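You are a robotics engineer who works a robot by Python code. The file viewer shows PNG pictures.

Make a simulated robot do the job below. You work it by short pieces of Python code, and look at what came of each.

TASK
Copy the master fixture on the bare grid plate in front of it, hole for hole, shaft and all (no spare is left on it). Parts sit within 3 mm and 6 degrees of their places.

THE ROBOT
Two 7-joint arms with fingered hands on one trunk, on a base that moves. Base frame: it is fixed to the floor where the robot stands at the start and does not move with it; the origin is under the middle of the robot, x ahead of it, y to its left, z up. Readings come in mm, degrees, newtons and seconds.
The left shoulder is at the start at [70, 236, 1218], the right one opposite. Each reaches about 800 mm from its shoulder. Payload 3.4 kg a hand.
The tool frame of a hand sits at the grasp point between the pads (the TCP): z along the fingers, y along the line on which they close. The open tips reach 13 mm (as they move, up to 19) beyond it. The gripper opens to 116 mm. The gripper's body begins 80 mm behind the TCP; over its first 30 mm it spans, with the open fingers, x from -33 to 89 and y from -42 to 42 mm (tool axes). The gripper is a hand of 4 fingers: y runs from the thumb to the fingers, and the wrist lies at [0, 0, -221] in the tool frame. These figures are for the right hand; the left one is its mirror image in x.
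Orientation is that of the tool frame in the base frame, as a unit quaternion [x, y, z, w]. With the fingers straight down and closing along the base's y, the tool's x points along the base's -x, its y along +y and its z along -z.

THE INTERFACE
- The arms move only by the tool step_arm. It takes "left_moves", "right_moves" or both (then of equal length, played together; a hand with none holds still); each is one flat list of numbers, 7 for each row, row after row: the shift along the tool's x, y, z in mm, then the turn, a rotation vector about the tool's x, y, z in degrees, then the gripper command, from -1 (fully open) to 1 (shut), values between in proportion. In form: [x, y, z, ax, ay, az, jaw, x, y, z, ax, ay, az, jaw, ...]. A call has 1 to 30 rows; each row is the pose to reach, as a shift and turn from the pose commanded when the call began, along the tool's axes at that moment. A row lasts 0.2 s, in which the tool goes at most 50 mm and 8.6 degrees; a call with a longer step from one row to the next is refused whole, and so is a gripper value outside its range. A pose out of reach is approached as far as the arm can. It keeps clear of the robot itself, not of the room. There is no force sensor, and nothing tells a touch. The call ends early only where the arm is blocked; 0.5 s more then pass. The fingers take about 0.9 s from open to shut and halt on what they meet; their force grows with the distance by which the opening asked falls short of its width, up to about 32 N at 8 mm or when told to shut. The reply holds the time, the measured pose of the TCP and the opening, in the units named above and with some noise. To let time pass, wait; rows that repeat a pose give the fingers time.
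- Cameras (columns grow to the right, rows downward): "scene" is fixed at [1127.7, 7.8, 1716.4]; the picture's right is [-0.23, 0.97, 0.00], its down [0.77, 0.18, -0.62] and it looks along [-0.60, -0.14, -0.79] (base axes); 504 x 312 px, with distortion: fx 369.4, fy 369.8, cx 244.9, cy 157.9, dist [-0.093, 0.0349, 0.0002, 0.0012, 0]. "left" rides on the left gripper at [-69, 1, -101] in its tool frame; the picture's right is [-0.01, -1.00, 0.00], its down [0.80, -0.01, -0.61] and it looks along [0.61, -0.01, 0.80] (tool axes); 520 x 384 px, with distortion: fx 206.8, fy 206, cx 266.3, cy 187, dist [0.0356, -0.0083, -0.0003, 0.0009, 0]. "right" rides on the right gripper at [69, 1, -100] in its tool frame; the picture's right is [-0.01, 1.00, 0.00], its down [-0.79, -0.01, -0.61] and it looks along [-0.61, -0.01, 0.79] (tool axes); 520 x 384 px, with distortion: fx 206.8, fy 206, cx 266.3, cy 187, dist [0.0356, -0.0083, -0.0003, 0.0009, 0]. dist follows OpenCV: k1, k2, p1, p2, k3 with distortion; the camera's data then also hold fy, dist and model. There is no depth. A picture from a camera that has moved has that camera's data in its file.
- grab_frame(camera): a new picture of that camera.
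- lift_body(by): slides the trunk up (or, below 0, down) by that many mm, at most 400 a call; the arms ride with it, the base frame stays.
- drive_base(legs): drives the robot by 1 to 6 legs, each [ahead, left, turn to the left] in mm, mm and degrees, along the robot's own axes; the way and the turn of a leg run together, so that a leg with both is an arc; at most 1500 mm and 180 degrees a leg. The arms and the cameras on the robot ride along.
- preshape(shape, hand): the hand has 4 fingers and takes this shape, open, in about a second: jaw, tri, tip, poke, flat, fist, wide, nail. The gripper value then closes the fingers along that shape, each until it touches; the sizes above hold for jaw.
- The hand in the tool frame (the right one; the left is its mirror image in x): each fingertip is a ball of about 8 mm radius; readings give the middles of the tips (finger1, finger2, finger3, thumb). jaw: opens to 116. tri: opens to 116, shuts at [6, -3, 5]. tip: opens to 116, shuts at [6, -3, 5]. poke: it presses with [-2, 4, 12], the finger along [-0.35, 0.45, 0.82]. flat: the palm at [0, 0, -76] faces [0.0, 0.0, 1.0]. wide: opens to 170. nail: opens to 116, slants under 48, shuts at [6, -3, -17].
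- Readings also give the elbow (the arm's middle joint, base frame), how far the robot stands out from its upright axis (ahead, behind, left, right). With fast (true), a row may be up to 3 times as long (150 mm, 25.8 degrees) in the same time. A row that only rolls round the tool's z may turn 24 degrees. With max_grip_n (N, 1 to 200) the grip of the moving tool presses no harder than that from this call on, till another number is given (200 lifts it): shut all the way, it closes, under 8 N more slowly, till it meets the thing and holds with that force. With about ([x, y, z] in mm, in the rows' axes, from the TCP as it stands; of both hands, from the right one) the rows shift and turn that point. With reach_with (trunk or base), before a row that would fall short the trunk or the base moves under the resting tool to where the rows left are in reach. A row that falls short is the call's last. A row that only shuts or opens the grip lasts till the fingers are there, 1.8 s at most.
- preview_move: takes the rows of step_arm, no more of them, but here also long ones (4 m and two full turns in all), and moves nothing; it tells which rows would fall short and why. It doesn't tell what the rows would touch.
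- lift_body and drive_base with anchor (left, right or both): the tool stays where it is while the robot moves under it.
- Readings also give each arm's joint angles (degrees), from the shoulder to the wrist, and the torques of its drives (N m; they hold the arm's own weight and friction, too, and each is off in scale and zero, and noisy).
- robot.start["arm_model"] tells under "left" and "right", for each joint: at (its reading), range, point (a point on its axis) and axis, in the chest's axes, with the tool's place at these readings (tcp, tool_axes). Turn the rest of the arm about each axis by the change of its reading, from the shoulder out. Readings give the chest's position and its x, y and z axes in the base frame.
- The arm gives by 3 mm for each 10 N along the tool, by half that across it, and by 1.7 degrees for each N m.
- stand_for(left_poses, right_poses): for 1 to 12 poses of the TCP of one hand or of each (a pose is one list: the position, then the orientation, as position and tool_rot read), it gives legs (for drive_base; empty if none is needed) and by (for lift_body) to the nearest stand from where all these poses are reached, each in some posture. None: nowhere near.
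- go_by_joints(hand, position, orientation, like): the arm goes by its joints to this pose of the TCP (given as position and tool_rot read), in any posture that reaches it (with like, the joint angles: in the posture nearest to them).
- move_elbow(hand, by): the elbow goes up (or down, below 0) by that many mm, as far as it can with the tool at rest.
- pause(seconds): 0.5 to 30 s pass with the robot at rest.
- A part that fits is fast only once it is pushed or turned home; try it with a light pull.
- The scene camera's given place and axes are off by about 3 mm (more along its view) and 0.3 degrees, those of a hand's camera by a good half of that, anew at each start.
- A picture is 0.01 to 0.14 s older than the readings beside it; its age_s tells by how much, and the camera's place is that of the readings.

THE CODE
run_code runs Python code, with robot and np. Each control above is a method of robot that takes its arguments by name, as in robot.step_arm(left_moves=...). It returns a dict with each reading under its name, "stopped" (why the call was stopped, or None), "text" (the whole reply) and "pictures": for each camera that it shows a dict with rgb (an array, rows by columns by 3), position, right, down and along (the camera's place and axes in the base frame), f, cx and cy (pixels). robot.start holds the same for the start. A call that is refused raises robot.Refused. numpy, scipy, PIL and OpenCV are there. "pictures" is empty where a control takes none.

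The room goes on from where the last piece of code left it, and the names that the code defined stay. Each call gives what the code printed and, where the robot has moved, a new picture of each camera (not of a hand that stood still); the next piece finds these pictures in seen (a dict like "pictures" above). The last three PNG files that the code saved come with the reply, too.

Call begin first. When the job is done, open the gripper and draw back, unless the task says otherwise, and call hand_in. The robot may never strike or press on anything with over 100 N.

Request:
begin()

```text
The code runs in /workdir/runs/start0.
time: 0.0
left_position: [487.8, 52.1, 1150.6]
left_tool_rot: [0.0, 1.0, 0.001, 0.0]
left_opening: 116.0
left_shape: jaw
left_fingertips: [[-19.1, 66.4, 4.9], [18.1, 66.0, 4.8], [18.9, -66.4, 4.7], [-19.4, -65.9, 5.3]]
left_joint angles: [98.7, 18.4, -73.7, 80.0, -84.9, 110.0, -26.3]
left_joint torques: [13.12, 0.29, 5.59, 0.27, 0.03, -0.13, -0.1]
left_elbow: [334.4, 294.4, 1264.8]
right_position: [356.9, -330.1, 1092.0]
right_tool_rot: [0.001, 1.0, 0.001, -0.001]
right_opening: 116.3
right_shape: jaw
right_fingertips: [[18.6, 65.8, 5.4], [-18.7, 65.8, 5.3], [-19.3, -66.2, 6.0], [19.0, -65.8, 4.2]]
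right_joint angles: [42.5, 76.7, -19.5, 126.1, -83.9, 114.9, 134.5]
right_joint torques: [7.26, 4.76, 5.85, -0.67, 0.02, 0.06, 0.08]
right_elbow: [141.5, -498.0, 1179.2]
trunk travel left (down, up): [-725.0, 215.0]
robot x, y, heading: [-1.1, -2.3, 0.1]
stands out: [584.0, 263.0, 366.0, 574.0]
chest position: [2.2, -1.6, 1218.2]
chest axes: [[1.0, 0.0, -0.0026], [0.0, 1.0, 0.0011], [0.0026, -0.0011, 1.0]]
at 0 s; pictures: scene, right, left
```

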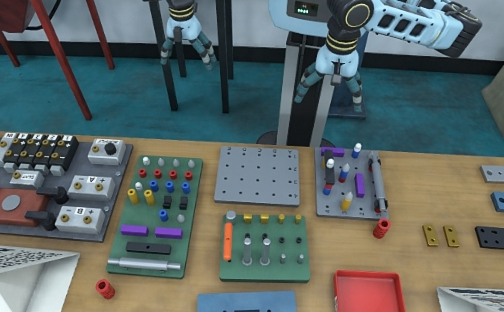

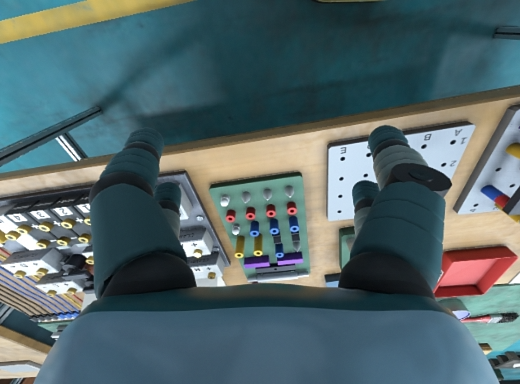

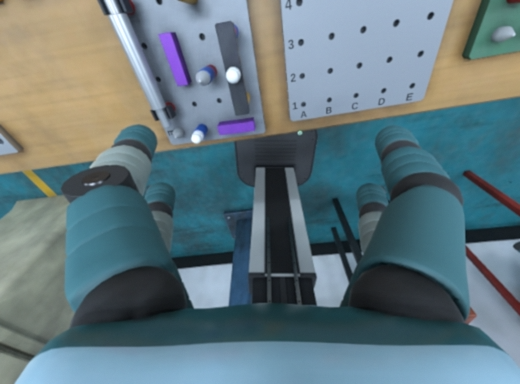

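```python
import cv2, numpy as np
from PIL import Image
S=robot.start
print(S.keys())
for k,p in S['pictures'].items():
    print(k,{a:b for a,b in p.items() if a!='rgb'})
im=S['pictures']['scene']['rgb']
Image.fromarray(cv2.resize(im[130:312,90:420],None,fx=4,fy=4,interpolation=cv2.INTER_CUBIC)).save('a.png')
print(S['arm_model'])
print(S['text'])
```

```text
dict_keys(['stopped', 'text', 'time', 'left_position', 'left_tool_rot', 'left_opening', 'left_shape', 'left_fingertips', 'left_joint angles', 'left_joint torques', 'left_elbow', 'right_position', 'right_tool_rot', 'right_opening', 'right_shape', 'right_fingertips', 'right_joint angles', 'right_joint torques', 'right_elbow', 'trunk travel left (down, up)', 'robot x, y, heading', 'stands out', 'chest position', 'chest axes', 'pictures', 'arm_model'])
scene {'position': array([1127.7,    7.8, 1716.4]), 'right': array([-0.2268,  0.9739,  0.    ]), 'down': array([ 0.7669,  0.1786, -0.6164]), 'along': array([-0.6003, -0.1398, -0.7874]), 'f': 369.4, 'cx': 244.9, 'cy': 157.9, 'fy': 369.8, 'dist': array([-0.093 ,  0.0349,  0.0002,  0.0012,  0.    ]), 'model': 'radial', 'age_s': 0.111}
right {'position': array([ 288.9, -329.3, 1191.4]), 'right': array([0.0088, 1.    , 0.001 ]), 'down': array([ 0.7959, -0.0075,  0.6054]), 'along': array([ 0.6054, -0.0045, -0.7959]), 'f': 206.8, 'cx': 266.3, 'cy': 187.0, 'fy': 206.0, 'dist': array([ 0.0356, -0.0083, -0.0003,  0.0009,  0.    ]), 'model': 'radial', 'age_s': 0.117}
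left {'position': array([ 556.7,   53.8, 1251.9]), 'right': array([ 0.009 , -1.    , -0.0021]), 'down': array([-0.7942, -0.0084,  0.6075]), 'along': array([-0.6074, -0.0038, -0.7943]), 'f': 206.8, 'cx': 266.3, 'cy': 187.0, 'fy': 206.0, 'dist': array([ 0.0356, -0.0083, -0.0003,  0.0009,  0.    ]), 'model': 'radial', 'age_s': 0.107}
{'left': {'at': [98.72, 18.4, -73.69, 79.98, -84.86, 110.05, -26.33], 'range': [[-66.0, 170.0], [-23.0, 147.0], [-147.0, 147.0], [2.0, 144.0], [-164.0, 164.0], [-115.0, 115.0], [-172.0, 172.0]], 'point': [[66.9, 170.6, 0.1], [66.9, 237.5, 0.0], [143.8, 263.4, 12.0], [330.6, 297.7, 49.2], [396.1, 229.5, 85.3], [481.8, 55.8, 156.6], [482.1, 55.7, 101.6]], 'axis': [[0.0, -1.0, 0.0011], [-0.1542, 0.0011, 0.988], [-0.9375, -0.3158, -0.146], [0.2356, -0.2675, -0.9343], [-0.4152, 0.8415, -0.3456], [0.8963, 0.4435, 0.0031], [-0.0041, 0.0013, 1.0]], 'slides': [False, False, False, False, False, False, False], 'tcp': [482.7, 55.5, -64.8], 'tool_axes': [[-1.0, 0.0, -0.0041], [0.0, 1.0, -0.0013], [0.0041, -0.0013, -1.0]]}, 'right': {'at': [42.53, 76.72, -19.49, 126.12, -83.88, 114.86, 134.45], 'range': [[-66.0, 170.0], [-23.0, 147.0], [-147.0, 147.0], [2.0, 144.0], [-164.0, 164.0], [-115.0, 115.0], [-172.0, 172.0]], 'point': [[66.9, -167.8, 0.5], [66.9, -234.7, 0.5], [79.6, -314.6, -13.2], [135.6, -498.7, -33.9], [217.4, -458.2, 10.0], [350.7, -326.9, 97.1], [350.9, -327.0, 42.1]], 'axis': [[0.0, -1.0, 0.0011], [-0.7352, -0.0008, -0.6779], [0.1557, -0.9735, -0.1678], [-0.3766, -0.2155, 0.901], [0.6458, 0.6361, 0.4221], [-0.7005, 0.7137, -0.0037], [0.004, -0.0013, -1.0]], 'slides': [False, False, False, False, False, False, False], 'tcp': [351.6, -327.2, -124.3], 'tool_axes': [[-1.0, -0.0002, -0.004], [-0.0002, 1.0, -0.0013], [0.004, -0.0013, -1.0]]}}
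time: 0.0
left_position: [487.8, 52.1, 1150.6]
left_tool_rot: [0.0, 1.0, 0.001, 0.0]
left_opening: 116.0
left_shape: jaw
left_fingertips: [[-19.1, 66.4, 4.9], [18.1, 66.0, 4.8], [18.9, -66.4, 4.7], [-19.4, -65.9, 5.3]]
left_joint angles: [98.7, 18.4, -73.7, 80.0, -84.9, 110.0, -26.3]
left_joint torques: [13.12, 0.29, 5.59, 0.27, 0.03, -0.13, -0.1]
left_elbow: [334.4, 294.4, 1264.8]
right_position: [356.9, -330.1, 1092.0]
right_tool_rot: [0.001, 1.0, 0.001, -0.001]
right_opening: 116.3
right_shape: jaw
right_fingertips: [[18.6, 65.8, 5.4], [-18.7, 65.8, 5.3], [-19.3, -66.2, 6.0], [19.0, -65.8, 4.2]]
right_joint angles: [42.5, 76.7, -19.5, 126.1, -83.9, 114.9, 134.5]
right_joint torques: [7.26, 4.76, 5.85, -0.67, 0.02, 0.06, 0.08]
right_elbow: [141.5, -498.0, 1179.2]
trunk travel left (down, up): [-725.0, 215.0]
robot x, y, heading: [-1.1, -2.3, 0.1]
stands out: [584.0, 263.0, 366.0, 574.0]
chest position: [2.2, -1.6, 1218.2]
chest axes: [[1.0, 0.0, -0.0026], [0.0, 1.0, 0.0011], [0.0026, -0.0011, 1.0]]
at 0 s; pictures: a.png
```

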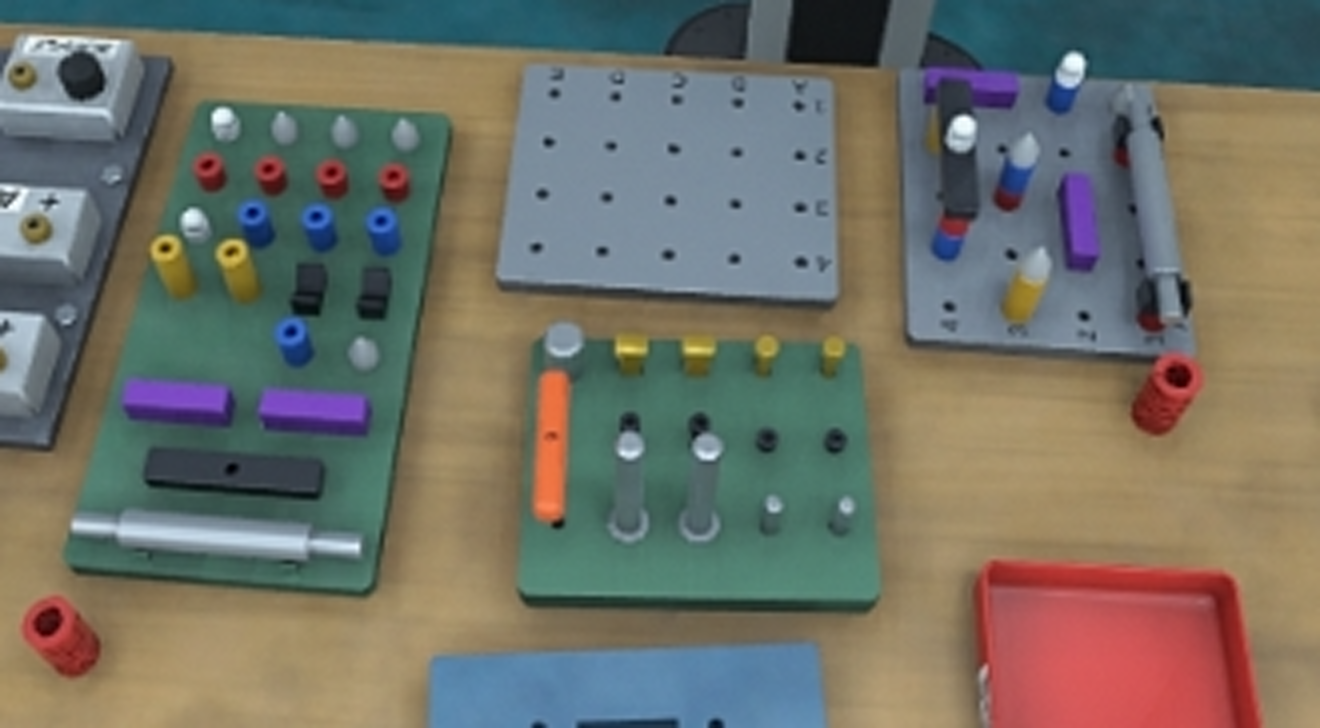

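```python
from scipy.spatial.transform import Rotation as R
import pickle, time
def K(p): return np.array([[p['f'],0,p['cx']],[0,p['fy'],p['cy']],[0,0,1.]])
def camR(p): return np.stack([p['right'],p['down'],p['along']],1)
def ray(p,uv):
    n=cv2.undistortPointsIter(np.array(uv,float).reshape(-1,1,2),K(p),np.array(p['dist']),None,None,(3,50,1e-9)).reshape(-1,2)
    d=np.c_[n,np.ones(len(n))]@camR(p).T
    d/=np.linalg.norm(d,axis=1)[:,None]
    return d
def onz(p,uv,z):
    d=ray(p,uv); t=(z-p['position'][2])/d[:,2]
    r=p['position']+d*t[:,None]
    return r if len(r)>1 else r[0]
def proj(p,X):
    X=np.array(X,float).reshape(-1,3)
    c=(X-p['position'])@camR(p)
    uv,_=cv2.projectPoints(c,np.zeros(3),np.zeros(3),K(p),np.array(p['dist']))
    uv=uv.reshape(-1,2)
    return uv if len(uv)>1 else uv[0]
def tri(obs):
    A=np.zeros((3,3));b=np.zeros(3)
    for p,uv in obs:
        d=ray(p,uv)[0];M=np.eye(3)-np.outer(d,d);A+=M;b+=M@p['position']
    X=np.linalg.solve(A,b)
    return X,[np.round(proj(p,X)-uv,1) for p,uv in obs]
def crop(p,x0,y0,x1,y1,s=4,name='a.png',grid=True,marks=None):
    im=p['rgb'] if isinstance(p,dict) else p
    x0=max(0,int(x0));y0=max(0,int(y0));x1=min(im.shape[1],int(x1));y1=min(im.shape[0],int(y1))
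    c=cv2.resize(im[y0:y1,x0:x1],None,fx=s,fy=s,interpolation=cv2.INTER_CUBIC).copy()
    if grid:
        st=20 if s<6 else 10
        for x in range((x0//st+1)*st,x1,st):
            X=int((x-x0+.5)*s); cv2.line(c,(X,0),(X,8),(255,255,0),1); cv2.putText(c,str(x),(X-12,20),0,0.4,(255,255,0),1)
        for y in range((y0//st+1)*st,y1,st):
            Y=int((y-y0+.5)*s); cv2.line(c,(0,Y),(8,Y),(255,255,0),1); cv2.putText(c,str(y),(10,Y+4),0,0.4,(255,255,0),1)
    if marks is not None:
        for u,v in np.array(marks).reshape(-1,2):
            if abs(u)<5000 and abs(v)<5000: cv2.drawMarker(c,(int(round((u-x0+.5)*s)),int(round((v-y0+.5)*s))),(0,255,0),cv2.MARKER_CROSS,9,1)
    if name: Image.fromarray(c).save(name)
    return c
P0=S['pictures']
crop(P0['left'],80,0,460,160,3,'a.png')
crop(P0['right'],190,100,520,300,4,'b.png')
crop(P0['scene'],200,135,400,240,6,'c.png')
```

```text
at 0 s; pictures: a.png, b.png, c.png
```

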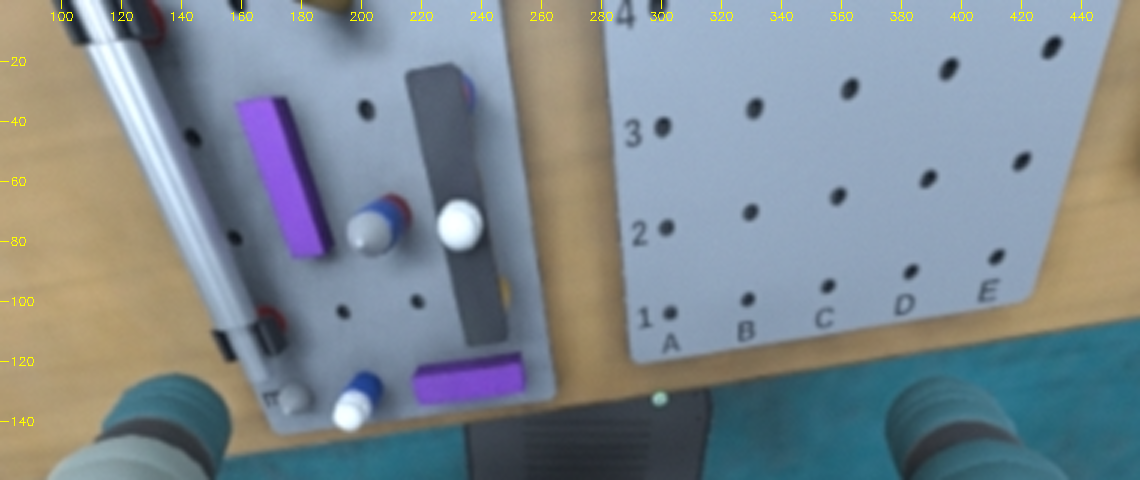

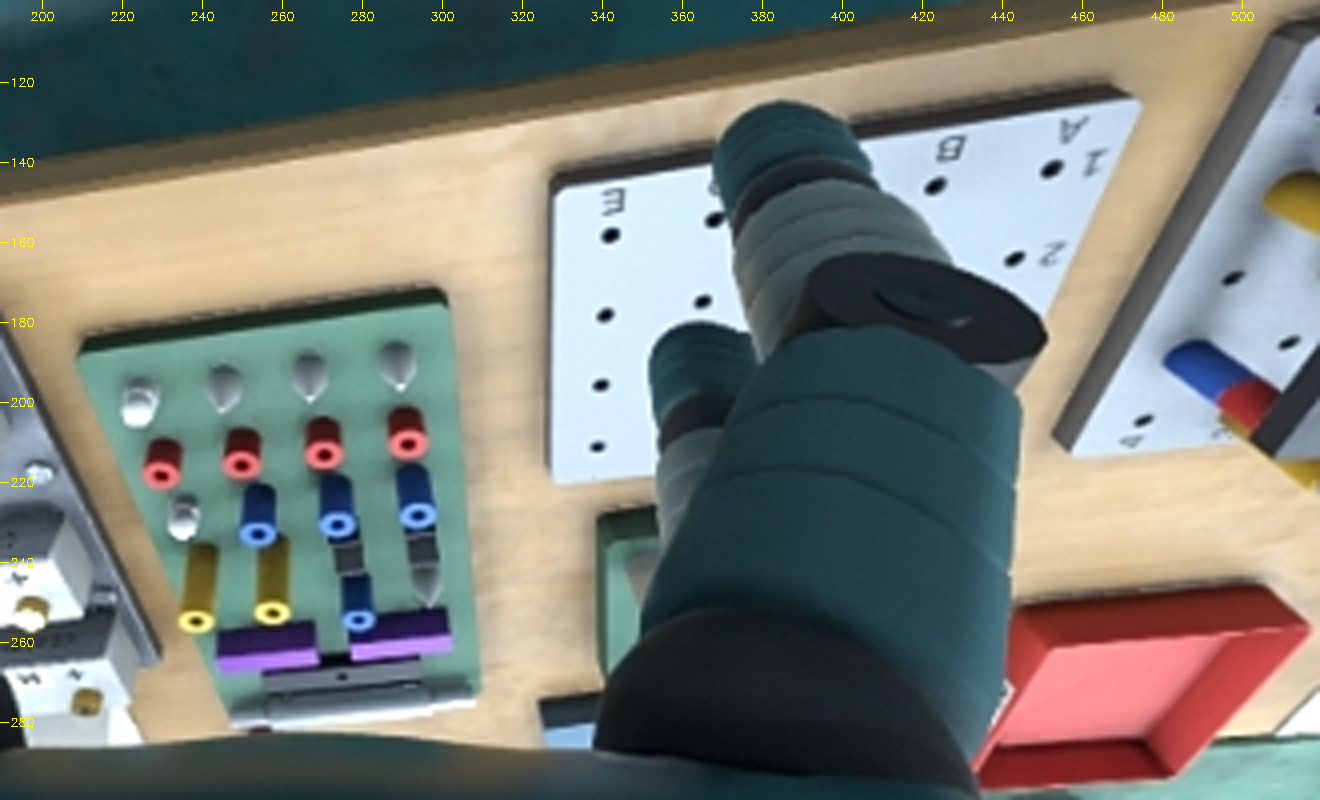

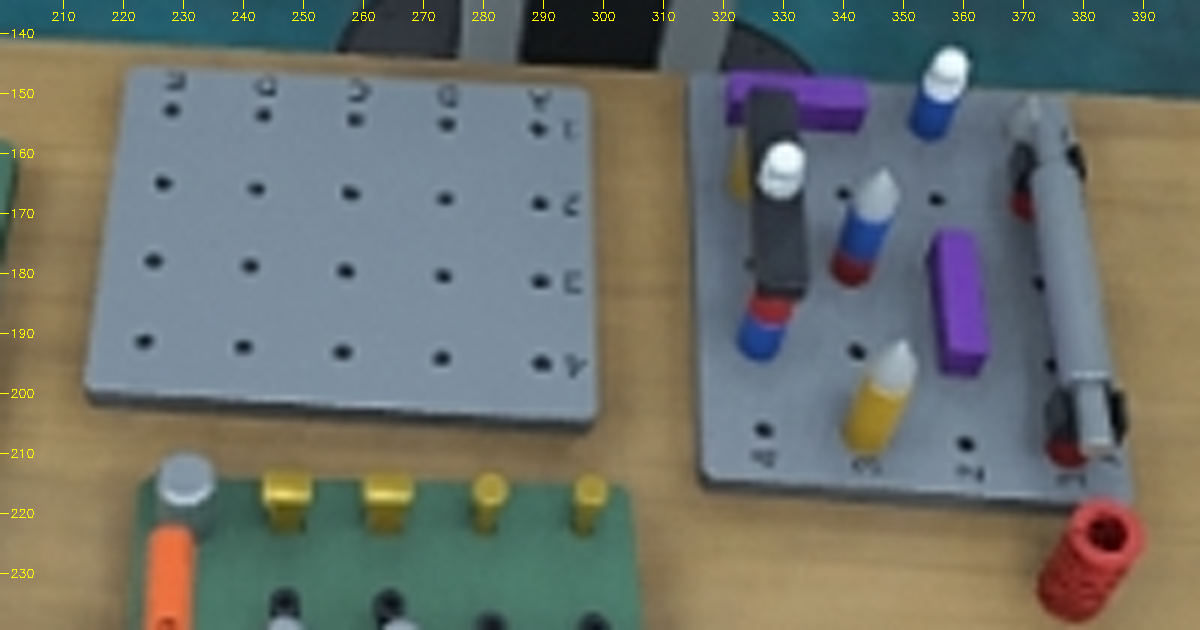

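```python
for n,o in dict(E1=[(P0['scene'],(227.7,152.4)),(P0['left'],(411.7,85)),(P0['right'],(342.3,158))],
 A1=[(P0['scene'],(288.8,155.6)),(P0['left'],(303,103.7)),(P0['right'],(452.5,141.5))],
 E3=[(P0['scene'],(224.7,177.6)),(P0['left'],(430,15)),(P0['right'],(339.7,195.7))],
 A2=[(P0['scene'],(289,168)),(P0['left'],(301.7,75.3)),(P0['right'],(443,164.3))]).items():
    X,r=tri(o);print(n,X.round(1),r)
```

```text
E1 [ 475.  -194.6  864.3] [array([0.6, 1.6]), array([1.3, 3. ]), array([0. , 0.7])]
A1 [445.7 -16.7 863.6] [array([0.6, 1.7]), array([2.3, 2.1]), array([1.7, 0.2])]
E3 [ 564.4 -180.   863.7] [array([0.5, 1.7]), array([1.1, 4.3]), array([0.3, 0.9])]
A2 [490.6  -9.2 863.6] [array([0.6, 1.8]), array([2.5, 2.5]), array([1.7, 0.4])]
at 0 s; pictures: none, as the robot has not moved
```

```python
last=dict(S)
CMD={}; GR={'left':-1.,'right':-1.}
def upd(r):
    global last
    for k,v in r.items():
        if k not in('pictures',): last[k]=v
    return r
def meas(h): return np.array(last[h+'_position'],float),R.from_quat(last[h+'_tool_rot'])
def sync(h): CMD[h]=meas(h)
for h in('left','right'): sync(h)
def down(yaw=0,pitch=0,roll=0):
    # fingers down; yaw about base z; pitch about tool y; roll about tool x
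    return R.from_euler('z',yaw,degrees=True)*R.from_quat([0,1,0,0])*R.from_euler('y',pitch,degrees=True)*R.from_euler('x',roll,degrees=True)
def rows_to(h,wps,v=45,w=8):
    p0,r0=CMD[h]; p,r=p0,r0; rows=[]
    for wp in wps:
        q,s,g=wp[:3]; vv=wp[3] if len(wp)>3 else v
        q=p if q is None else np.array(q,float); s=r if s is None else s
        rv=(r.inv()*s).as_rotvec()
        n=max(1,int(np.ceil(max(np.linalg.norm(q-p)/vv,np.degrees(np.linalg.norm(rv))/w)-1e-6)))
        for i in range(1,n+1):
            rows.append((p+(q-p)*i/n,r*R.from_rotvec(rv*i/n),g))
        p,r=q,s
    return rows
def flat(h,rows):
    p0,r0=CMD[h]; out=[]
    for p,r,g in rows:
        out+=list(r0.inv().apply(p-p0))+list(np.degrees((r0.inv()*r).as_rotvec()))+[float(GR[h] if g is None else g)]
    return [float(x) for x in out]
def path(h,wps,v=45,w=8,**kw):
    # fill the grip values
    g=GR[h]; W=[]
    for wp in wps:
        wp=list(wp)
        if wp[2] is None: wp[2]=g
        g=wp[2]; W.append(wp)
    rows=rows_to(h,W,v,w)
    while rows:
        ch=[];
        while rows and len(ch)<30 and np.degrees((CMD[h][1].inv()*rows[0][1]).magnitude())<170: ch.append(rows.pop(0))
        r=upd(robot.step_arm(**{h+'_moves':flat(h,ch)},**kw))
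        CMD[h]=(ch[-1][0],ch[-1][1]); GR[h]=ch[-1][2]
        if r['stopped']:
            print('STOPPED',r['stopped']); sync(h); return r
    return r
def go(h,p=None,r=None,g=None,v=45,w=8,**kw): return path(h,[(p,r,g)],v,w,**kw)
def err(h):
    p,r=meas(h); return (p-CMD[h][0]).round(1),np.degrees((r*CMD[h][1].inv()).as_rotvec()).round(2)
def prev(h,p,r):
    return robot.preview_move(**{h+'_moves':flat(h,[(np.array(p,float),r,None)])})['text']
def grab(c):
    r=robot.grab_frame(camera=c); upd(r); return r['pictures'][c]
r=robot.grab_frame(camera='left'); print(r['text'], r.keys())
for i in range(4):
    r=robot.pause(seconds=0.5); print(r['right_position'],r['right_tool_rot'],r['left_position'],r['time'])
print(prev('left',[520,130,1020],down(0)))
print(prev('right',[700,-350,980],down(0)))
print(prev('right',[600,-30,880],down(0)))
```

```text
taken dict_keys(['stopped', 'text', 'taken', 'pictures'])
[357.1, -330.3, 1092.3] [0.001, 1.0, 0.001, -0.001] [488.0, 51.7, 1150.1] 0.5
[357.1, -330.3, 1092.3] [0.001, 1.0, 0.001, -0.001] [487.9, 52.4, 1150.8] 1.0
[357.0, -330.3, 1092.3] [0.001, 1.0, 0.001, -0.001] [487.8, 52.4, 1150.7] 1.5
[357.0, -330.3, 1092.3] [0.001, 1.0, 0.001, -0.001] [487.8, 52.4, 1150.7] 2.0
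every row is in reach
left fingertips at the last pose, as now bent (base frame): [[539.0, 198.0, 1016.0], [501.0, 198.0, 1016.0], [501.0, 66.0, 1016.0], [539.0, 66.0, 1016.0]]
right hand would fall short: row 1 (row 1: the arm is stretched; short by 62.0 mm and 0.0 degrees; no clear posture reaches the last pose from here; it does with the base 200.0 mm ahead and 0.0 to the left; it does with the tool turned by [0.0, -30.0, 0.0] degrees about the base axes; with reach_with the robot looks for a place from which the rows are in reach)
right fingertips at the last pose, as now bent (base frame): [[680.0, -282.0, 975.0], [718.0, -282.0, 976.0], [718.0, -414.0, 976.0], [680.0, -414.0, 976.0]]
every row is in reach
right fingertips at the last pose, as now bent (base frame): [[579.0, 38.0, 875.0], [617.0, 38.0, 875.0], [618.0, -94.0, 875.0], [580.0, -94.0, 875.0]]
at 2 s; pictures: scene
```

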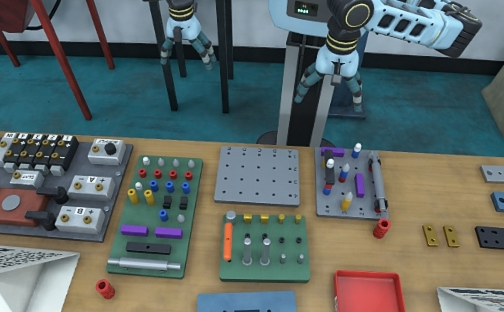

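```python
V={}
r=go('left',[510,125,1030],down(0)); print(err('left'))
V['m0']=grab('left')
crop(V['m0'],100,0,440,260,3.5 and 3,'a.png')
```

```text
(array([-1. ,  1.8,  1.3]), array([0.11, 0.  , 0.  ]))
at 4 s; pictures: scene, left, a.png
```

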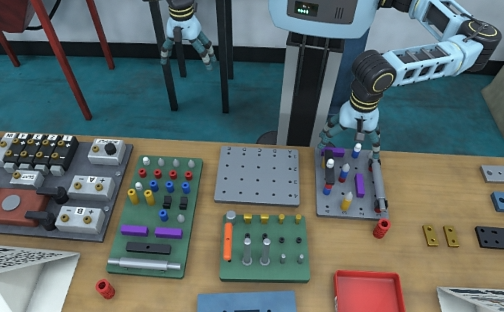

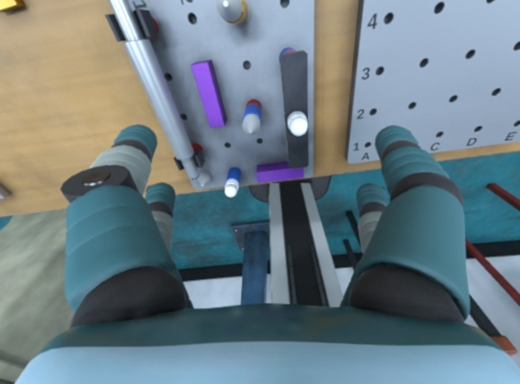

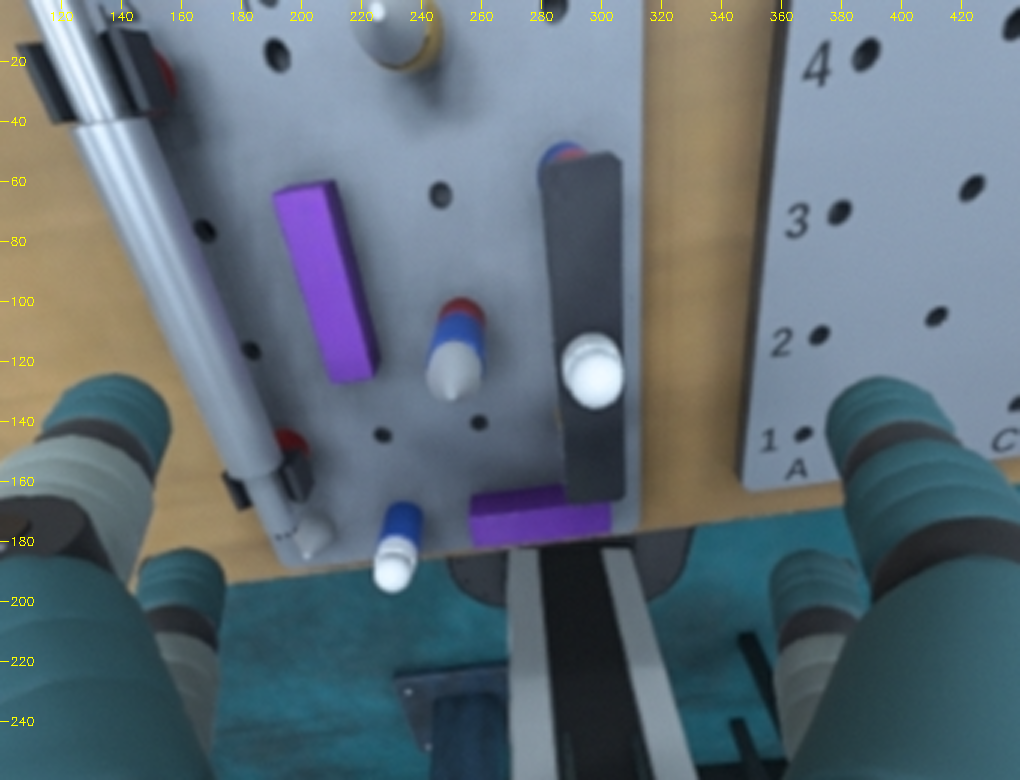

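```python
for n,p,rr in [('m1',[580,125,990],down(0)),('m2',[500,200,1000],down(90)),]:
    print(prev('left',p,rr))
r=go('left',[580,135,995],down(0)); print(err('left'))
V['m1']=grab('left')
crop(V['m1'],110,0,420,260,4,'a.png')
r=go('left',[510,215,1000],down(80)); print(err('left'))
V['m2']=grab('left')
crop(V['m2'],110,0,420,260,4,'b.png')
```

```text
every row is in reach
left fingertips at the last pose, as now bent (base frame): [[599.0, 193.0, 986.0], [561.0, 193.0, 986.0], [561.0, 61.0, 986.0], [599.0, 61.0, 986.0]]
every row is in reach
left fingertips at the last pose, as now bent (base frame): [[434.0, 221.0, 996.0], [434.0, 183.0, 996.0], [566.0, 183.0, 996.0], [566.0, 221.0, 996.0]]
(array([-0.8,  1.4,  2.4]), array([0.11, 0.34, 0.  ]))
(array([-0.3,  3. ,  0.1]), array([-0.18, -0.15,  0.18]))
at 8 s; pictures: scene, left, a.png, b.png
```

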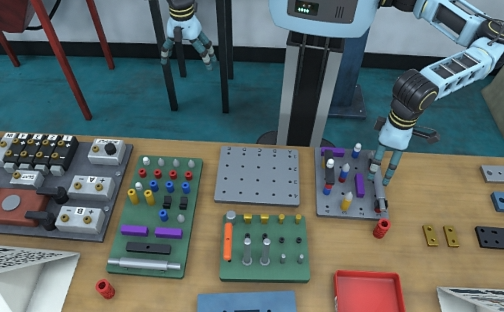

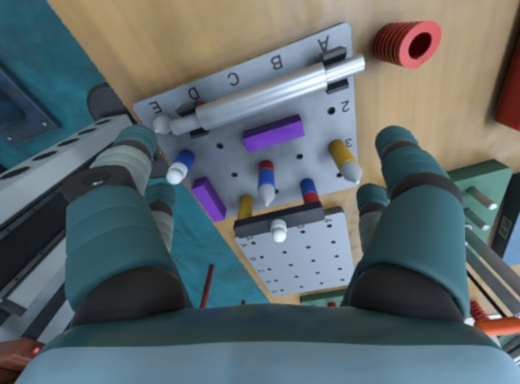

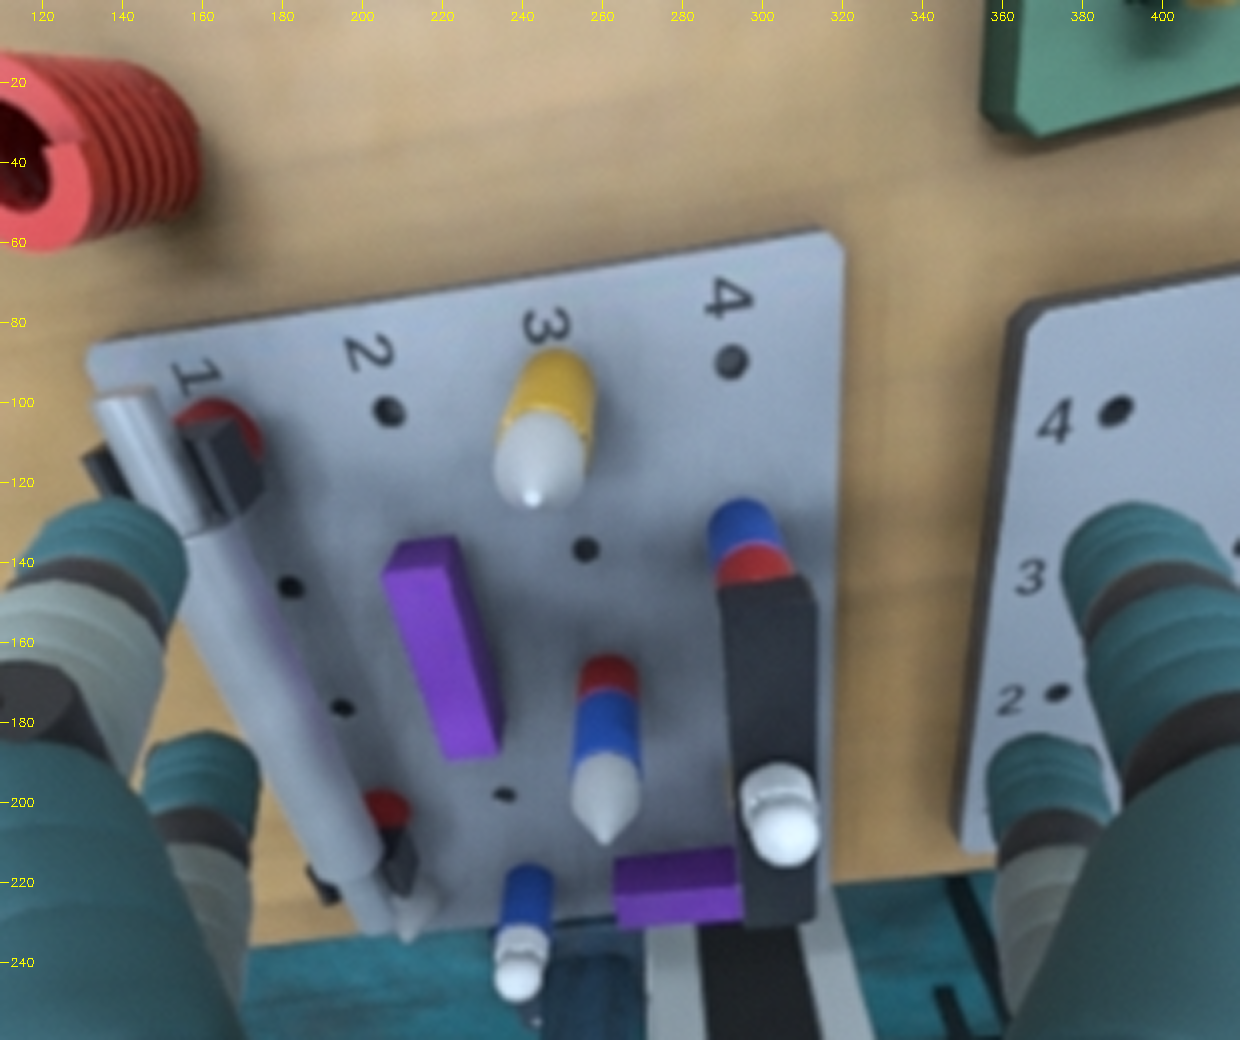

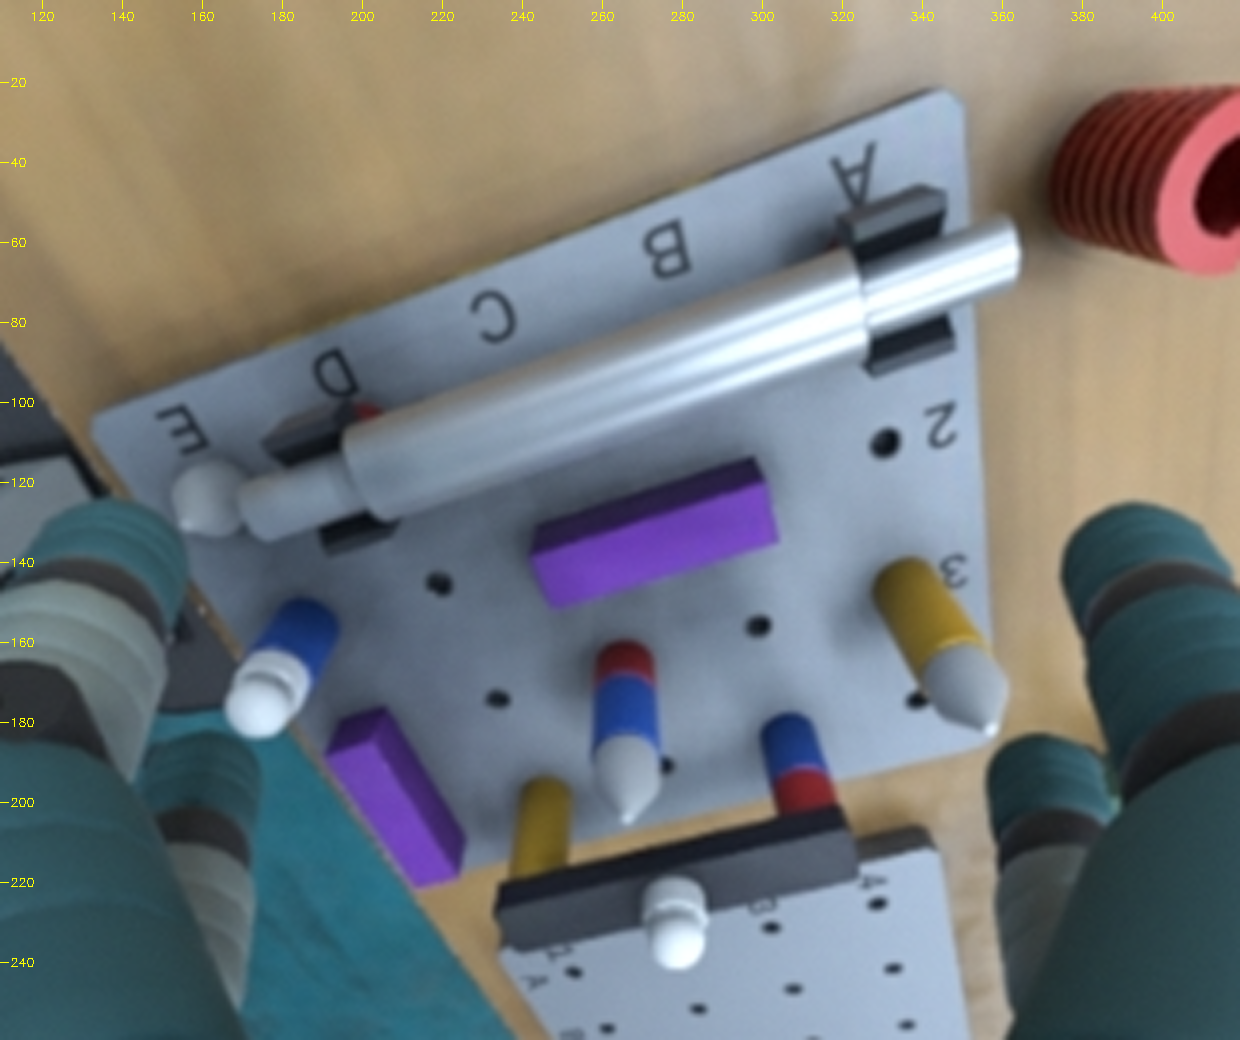

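```python
r=go('left',[480,230,1120],down(45))
for sh in ['tri','tip','nail','jaw']:
    r=upd(robot.preshape(shape=sh,hand='right')); GR['right']=-1
    print(sh,r['right_opening'],r['right_fingertips'])
    for g in [0,0.4,0.7,1]:
        r=go('right',g=g); print('  ',g,r['right_opening'],r['right_fingertips'])
        if g==0.7: V[sh]=grab('right')
    r=go('right',g=-1)
Image.fromarray(np.vstack([np.hstack([V['tri']['rgb'],V['tip']['rgb']]),np.hstack([V['nail']['rgb'],V['jaw']['rgb']])])).save('a.png')
```

```text
tri 116.3 [[18.6, 65.8, 5.4], [-18.7, 65.8, 5.3], [-19.3, -66.2, 6.0], [19.0, -65.8, 4.2]]
   0 57.5 [[19.2, 36.1, 4.9], [-18.6, 37.4, 5.3], [-18.7, -37.3, 4.8], [19.3, -36.8, 5.2]]
   0.4 33.8 [[18.2, 24.8, 5.4], [-19.2, 24.9, 4.6], [-19.2, -25.3, 5.2], [19.1, -25.2, 5.1]]
   0.7 15.8 [[19.3, 9.9, 2.4], [-19.1, 10.6, 2.1], [-19.2, -10.1, 2.1], [19.1, -11.7, 2.6]]
   1 0.0 [[19.0, 6.5, 3.7], [-19.3, 4.4, 4.3], [-19.0, -4.9, 4.1], [18.7, -2.4, 3.1]]
tip 115.5 [[19.9, 66.3, 5.6], [-19.5, 65.8, 4.6], [-19.1, -66.0, 5.0], [18.6, -66.4, 4.9]]
   0 57.3 [[18.7, 37.4, 5.3], [-19.4, 35.8, 5.0], [-18.6, -36.3, 5.2], [19.1, -37.2, 5.1]]
   0.4 34.7 [[18.6, 25.0, 5.3], [-18.7, 24.1, 5.5], [-18.6, -25.4, 4.6], [18.7, -24.9, 5.6]]
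   0.7 14.0 [[18.5, 6.5, 1.3], [-18.8, 6.9, 1.1], [-19.1, -6.1, 0.7], [19.3, -9.7, 2.3]]
   1 0.0 [[18.8, 5.0, 3.7], [-19.8, 5.4, 3.8], [-19.2, -5.4, 3.9], [18.4, -3.9, 3.9]]
nail 115.6 [[18.9, 66.1, 4.9], [-18.5, 65.8, 5.0], [-18.9, -65.8, 5.3], [18.8, -66.1, 4.9]]
   0 57.9 [[18.9, 37.2, -8.0], [-19.1, 36.0, -6.2], [-18.5, -36.6, -6.6], [19.2, -35.5, -8.7]]
   0.4 33.2 [[18.8, 24.9, -17.4], [-18.7, 23.5, -17.0], [-20.2, -23.4, -16.7], [19.9, -25.3, -17.2]]
   0.7 18.3 [[18.4, 15.7, -17.7], [-18.7, 16.3, -18.1], [-19.1, -16.1, -18.5], [19.1, -17.0, -18.2]]
   1 0.0 [[18.8, 4.9, -18.6], [-18.8, 3.9, -18.9], [-18.1, -5.5, -19.2], [18.8, -3.9, -20.2]]
jaw 115.9 [[18.8, 65.2, 4.9], [-19.0, 66.1, 5.0], [-18.2, -65.9, 5.2], [18.5, -65.7, 6.1]]
   0 56.7 [[18.7, 35.7, 3.6], [-18.9, 36.4, 5.2], [-19.0, -36.6, 5.8], [18.6, -37.4, 3.5]]
   0.4 34.5 [[19.1, 25.0, 4.7], [-19.3, 24.0, 4.4], [-19.4, -25.0, 4.4], [19.5, -25.0, 4.6]]
   0.7 17.7 [[18.8, 15.9, 4.1], [-19.2, 15.9, 3.5], [-18.8, -15.4, 3.4], [18.7, -17.1, 5.7]]
   1 0.0 [[18.4, 5.7, 4.5], [-19.3, 4.0, 3.4], [-18.5, -4.7, 4.2], [19.0, -2.4, 3.5]]
at 41 s; pictures: scene, left, a.png
```

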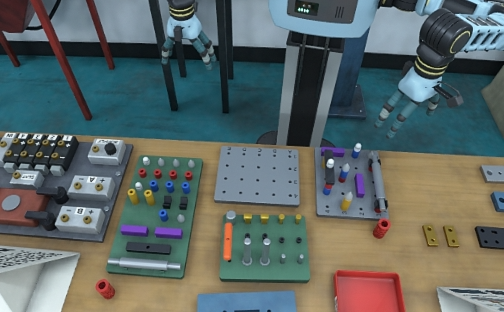

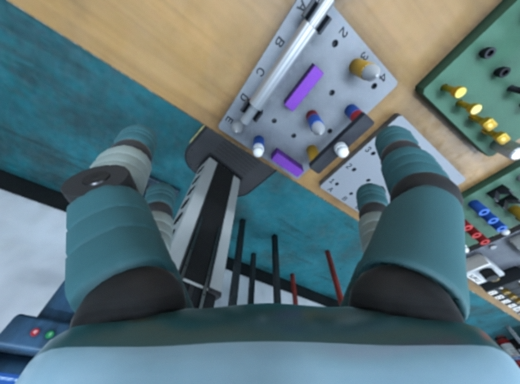

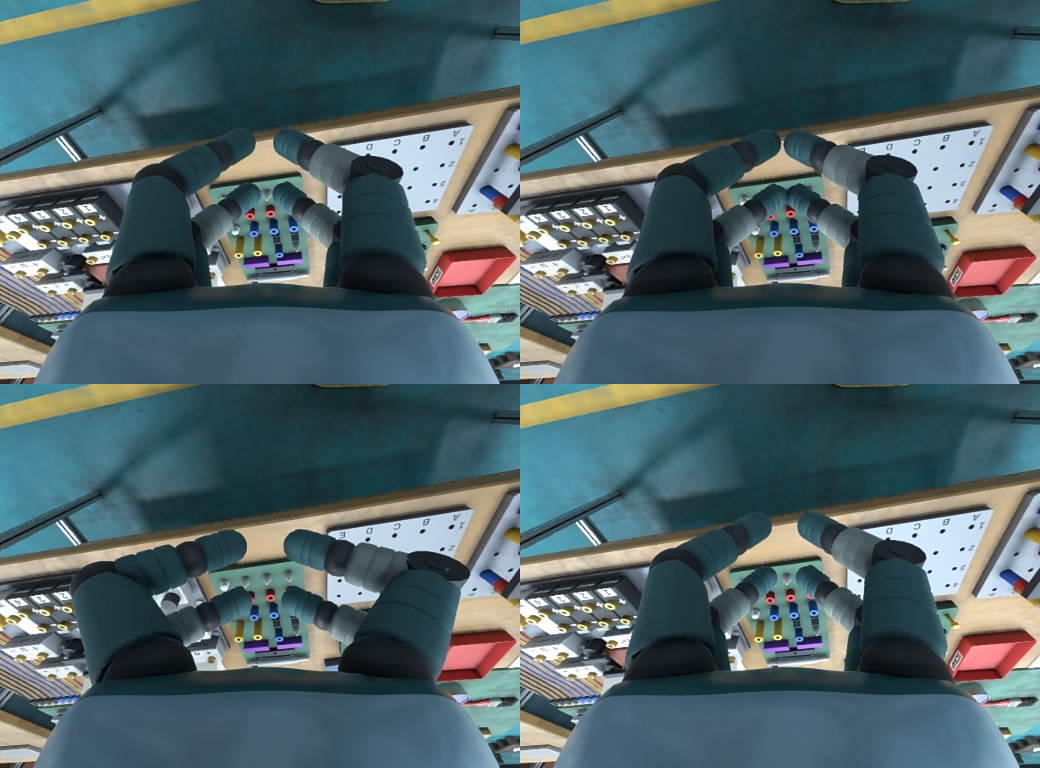

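```python
sc=P0['scene']
for n,uv in dict(tr_nl=(140,156),tr_nr=(202,159),tr_fr=(184,276),tr_fl=(107,271),shaftL=(108,261),shaftR=(180,267),spring=(107,294),spring2=(379,235),g2a=(223,215),g2b=(305,216),g2c=(310,279),g2d=(220,279),edge1=(100,137),edge2=(450,154),m1=(315,147),m2=(376,150),m3=(388,216),m4=(316,213)).items():
    print(n,onz(sc,uv,862 if n[:2] not in('ed','sp') else 850).round(0))
print(robot.stand_for(right_poses=[[780,-380,880,0,1,0,0],[520,-420,880,0,1,0,0],[450,-17,880,0,1,0,0],[580,0,950,0,1,0,0],[780,-380,1000,0,1,0,0],[450,-17,1000,0,1,0,0]]))
```

```text
tr_nl [ 540. -449.  862.]
tr_nr [ 509. -266.  862.]
tr_fr [ 855. -204.  862.]
tr_fl [ 889. -390.  862.]
shaftL [ 865. -398.  862.]
shaftR [ 836. -221.  862.]
spring [ 937. -371.  850.]
spring2 [635. 250. 850.]
g2a [ 675. -157.  862.]
g2b [629.  54. 862.]
g2c [795.  88. 862.]
g2d [ 842. -119.  862.]
edge1 [ 489. -612.  850.]
edge2 [309. 466. 850.]
m1 [388.  52. 862.]
m2 [357. 235. 862.]
m3 [581. 270. 862.]
m4 [614.  81. 862.]
{'stopped': None, 'text': 'legs: [[225.0, -75.0, 0.0], [0.0, 0.0, 15.0]]\nby: 0.0', 'legs': [[225.0, -75.0, 0.0], [0.0, 0.0, 15.0]], 'by': 0.0, 'pictures': {}}
at 41 s; pictures: scene
```

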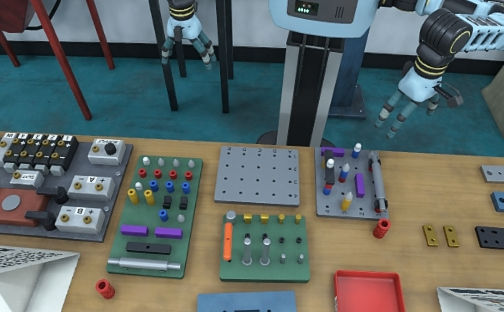

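```python
r=go('left',[400,300,1130],down(0))
r=upd(robot.drive_base(legs=[[200,-60,0],[0,0,10]]))
print(r['text'])
sync('left');sync('right')
```

```text
time: 46.0
left_position: [540.6, 306.9, 1130.1]
left_tool_rot: [-0.086, 0.996, -0.002, -0.002]
left_opening: 116.0
left_shape: jaw
left_fingertips: [[-19.1, 66.4, 4.9], [18.1, 66.0, 4.8], [18.9, -66.4, 4.7], [-19.4, -65.9, 5.3]]
left_joint angles: [96.7, 71.5, -73.0, 114.9, -77.5, 110.0, -44.0]
left_joint torques: [8.53, -0.82, 5.39, -0.55, -0.02, -0.06, -0.1]
left_elbow: [290.6, 450.6, 1240.5]
right_position: [604.8, -321.2, 1091.3]
right_tool_rot: [-0.086, 0.996, 0.0, 0.0]
right_opening: 115.9
right_shape: jaw
right_fingertips: [[19.0, 65.7, 5.2], [-18.6, 65.9, 5.6], [-19.2, -65.6, 5.4], [19.1, -65.7, 5.1]]
right_joint angles: [41.9, 77.2, -19.4, 126.4, -83.8, 114.2, 134.4]
right_joint torques: [6.93, 4.87, 5.86, -0.85, -0.02, 0.09, 0.07]
right_elbow: [418.8, -529.2, 1186.1]
trunk travel left (down, up): [-727.0, 213.0]
robot x, y, heading: [198.0, -55.8, 9.7]
stands out: [495.0, 263.0, 555.0, 573.0]
chest position: [199.1, -60.0, 1220.9]
chest axes: [[0.9851, 0.1719, -0.0018], [-0.1719, 0.9851, 0.0], [0.0017, 0.0003, 1.0]]
at 46 s; pictures: scene, right, left
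```

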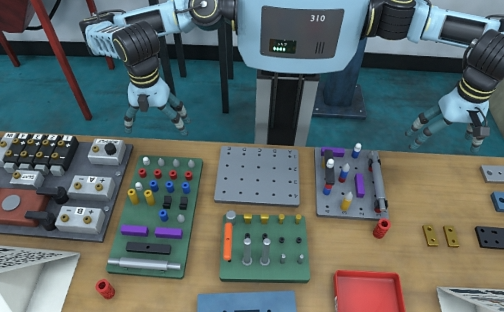

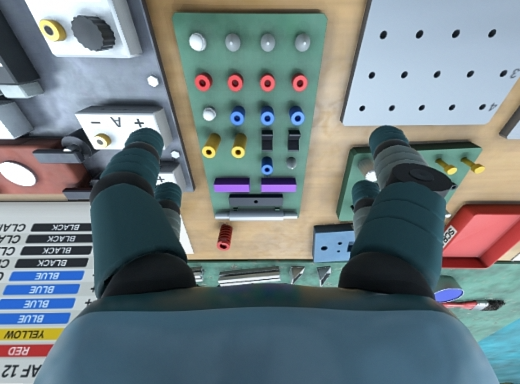

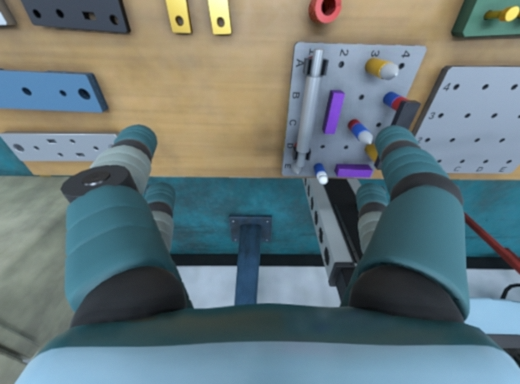

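```python
Y0=9.5
def W(a,b,z,o=(0,0)):
    c,s=np.cos(np.radians(Y0)),np.sin(np.radians(Y0))
    return np.array([o[0]+a*c-b*s,o[1]+a*s+b*c,z])
r=go('right',[570,-350,985],down(Y0)); print(err('right'))
V['t0']=grab('right'); crop(V['t0'],120,0,420,270,4,'a.png')
r=go('right',[720,-325,985],down(Y0)); print(err('right'))
V['t1']=grab('right'); crop(V['t1'],120,0,420,270,4,'b.png')
```

```text
(array([-0.6, -0.8,  1.2]), array([-0.13,  0.22,  0.14]))
(array([-0.9, -1.5,  1.7]), array([-0.04,  0.46, -0.1 ]))
at 49 s; pictures: scene, right, a.png, b.png
```

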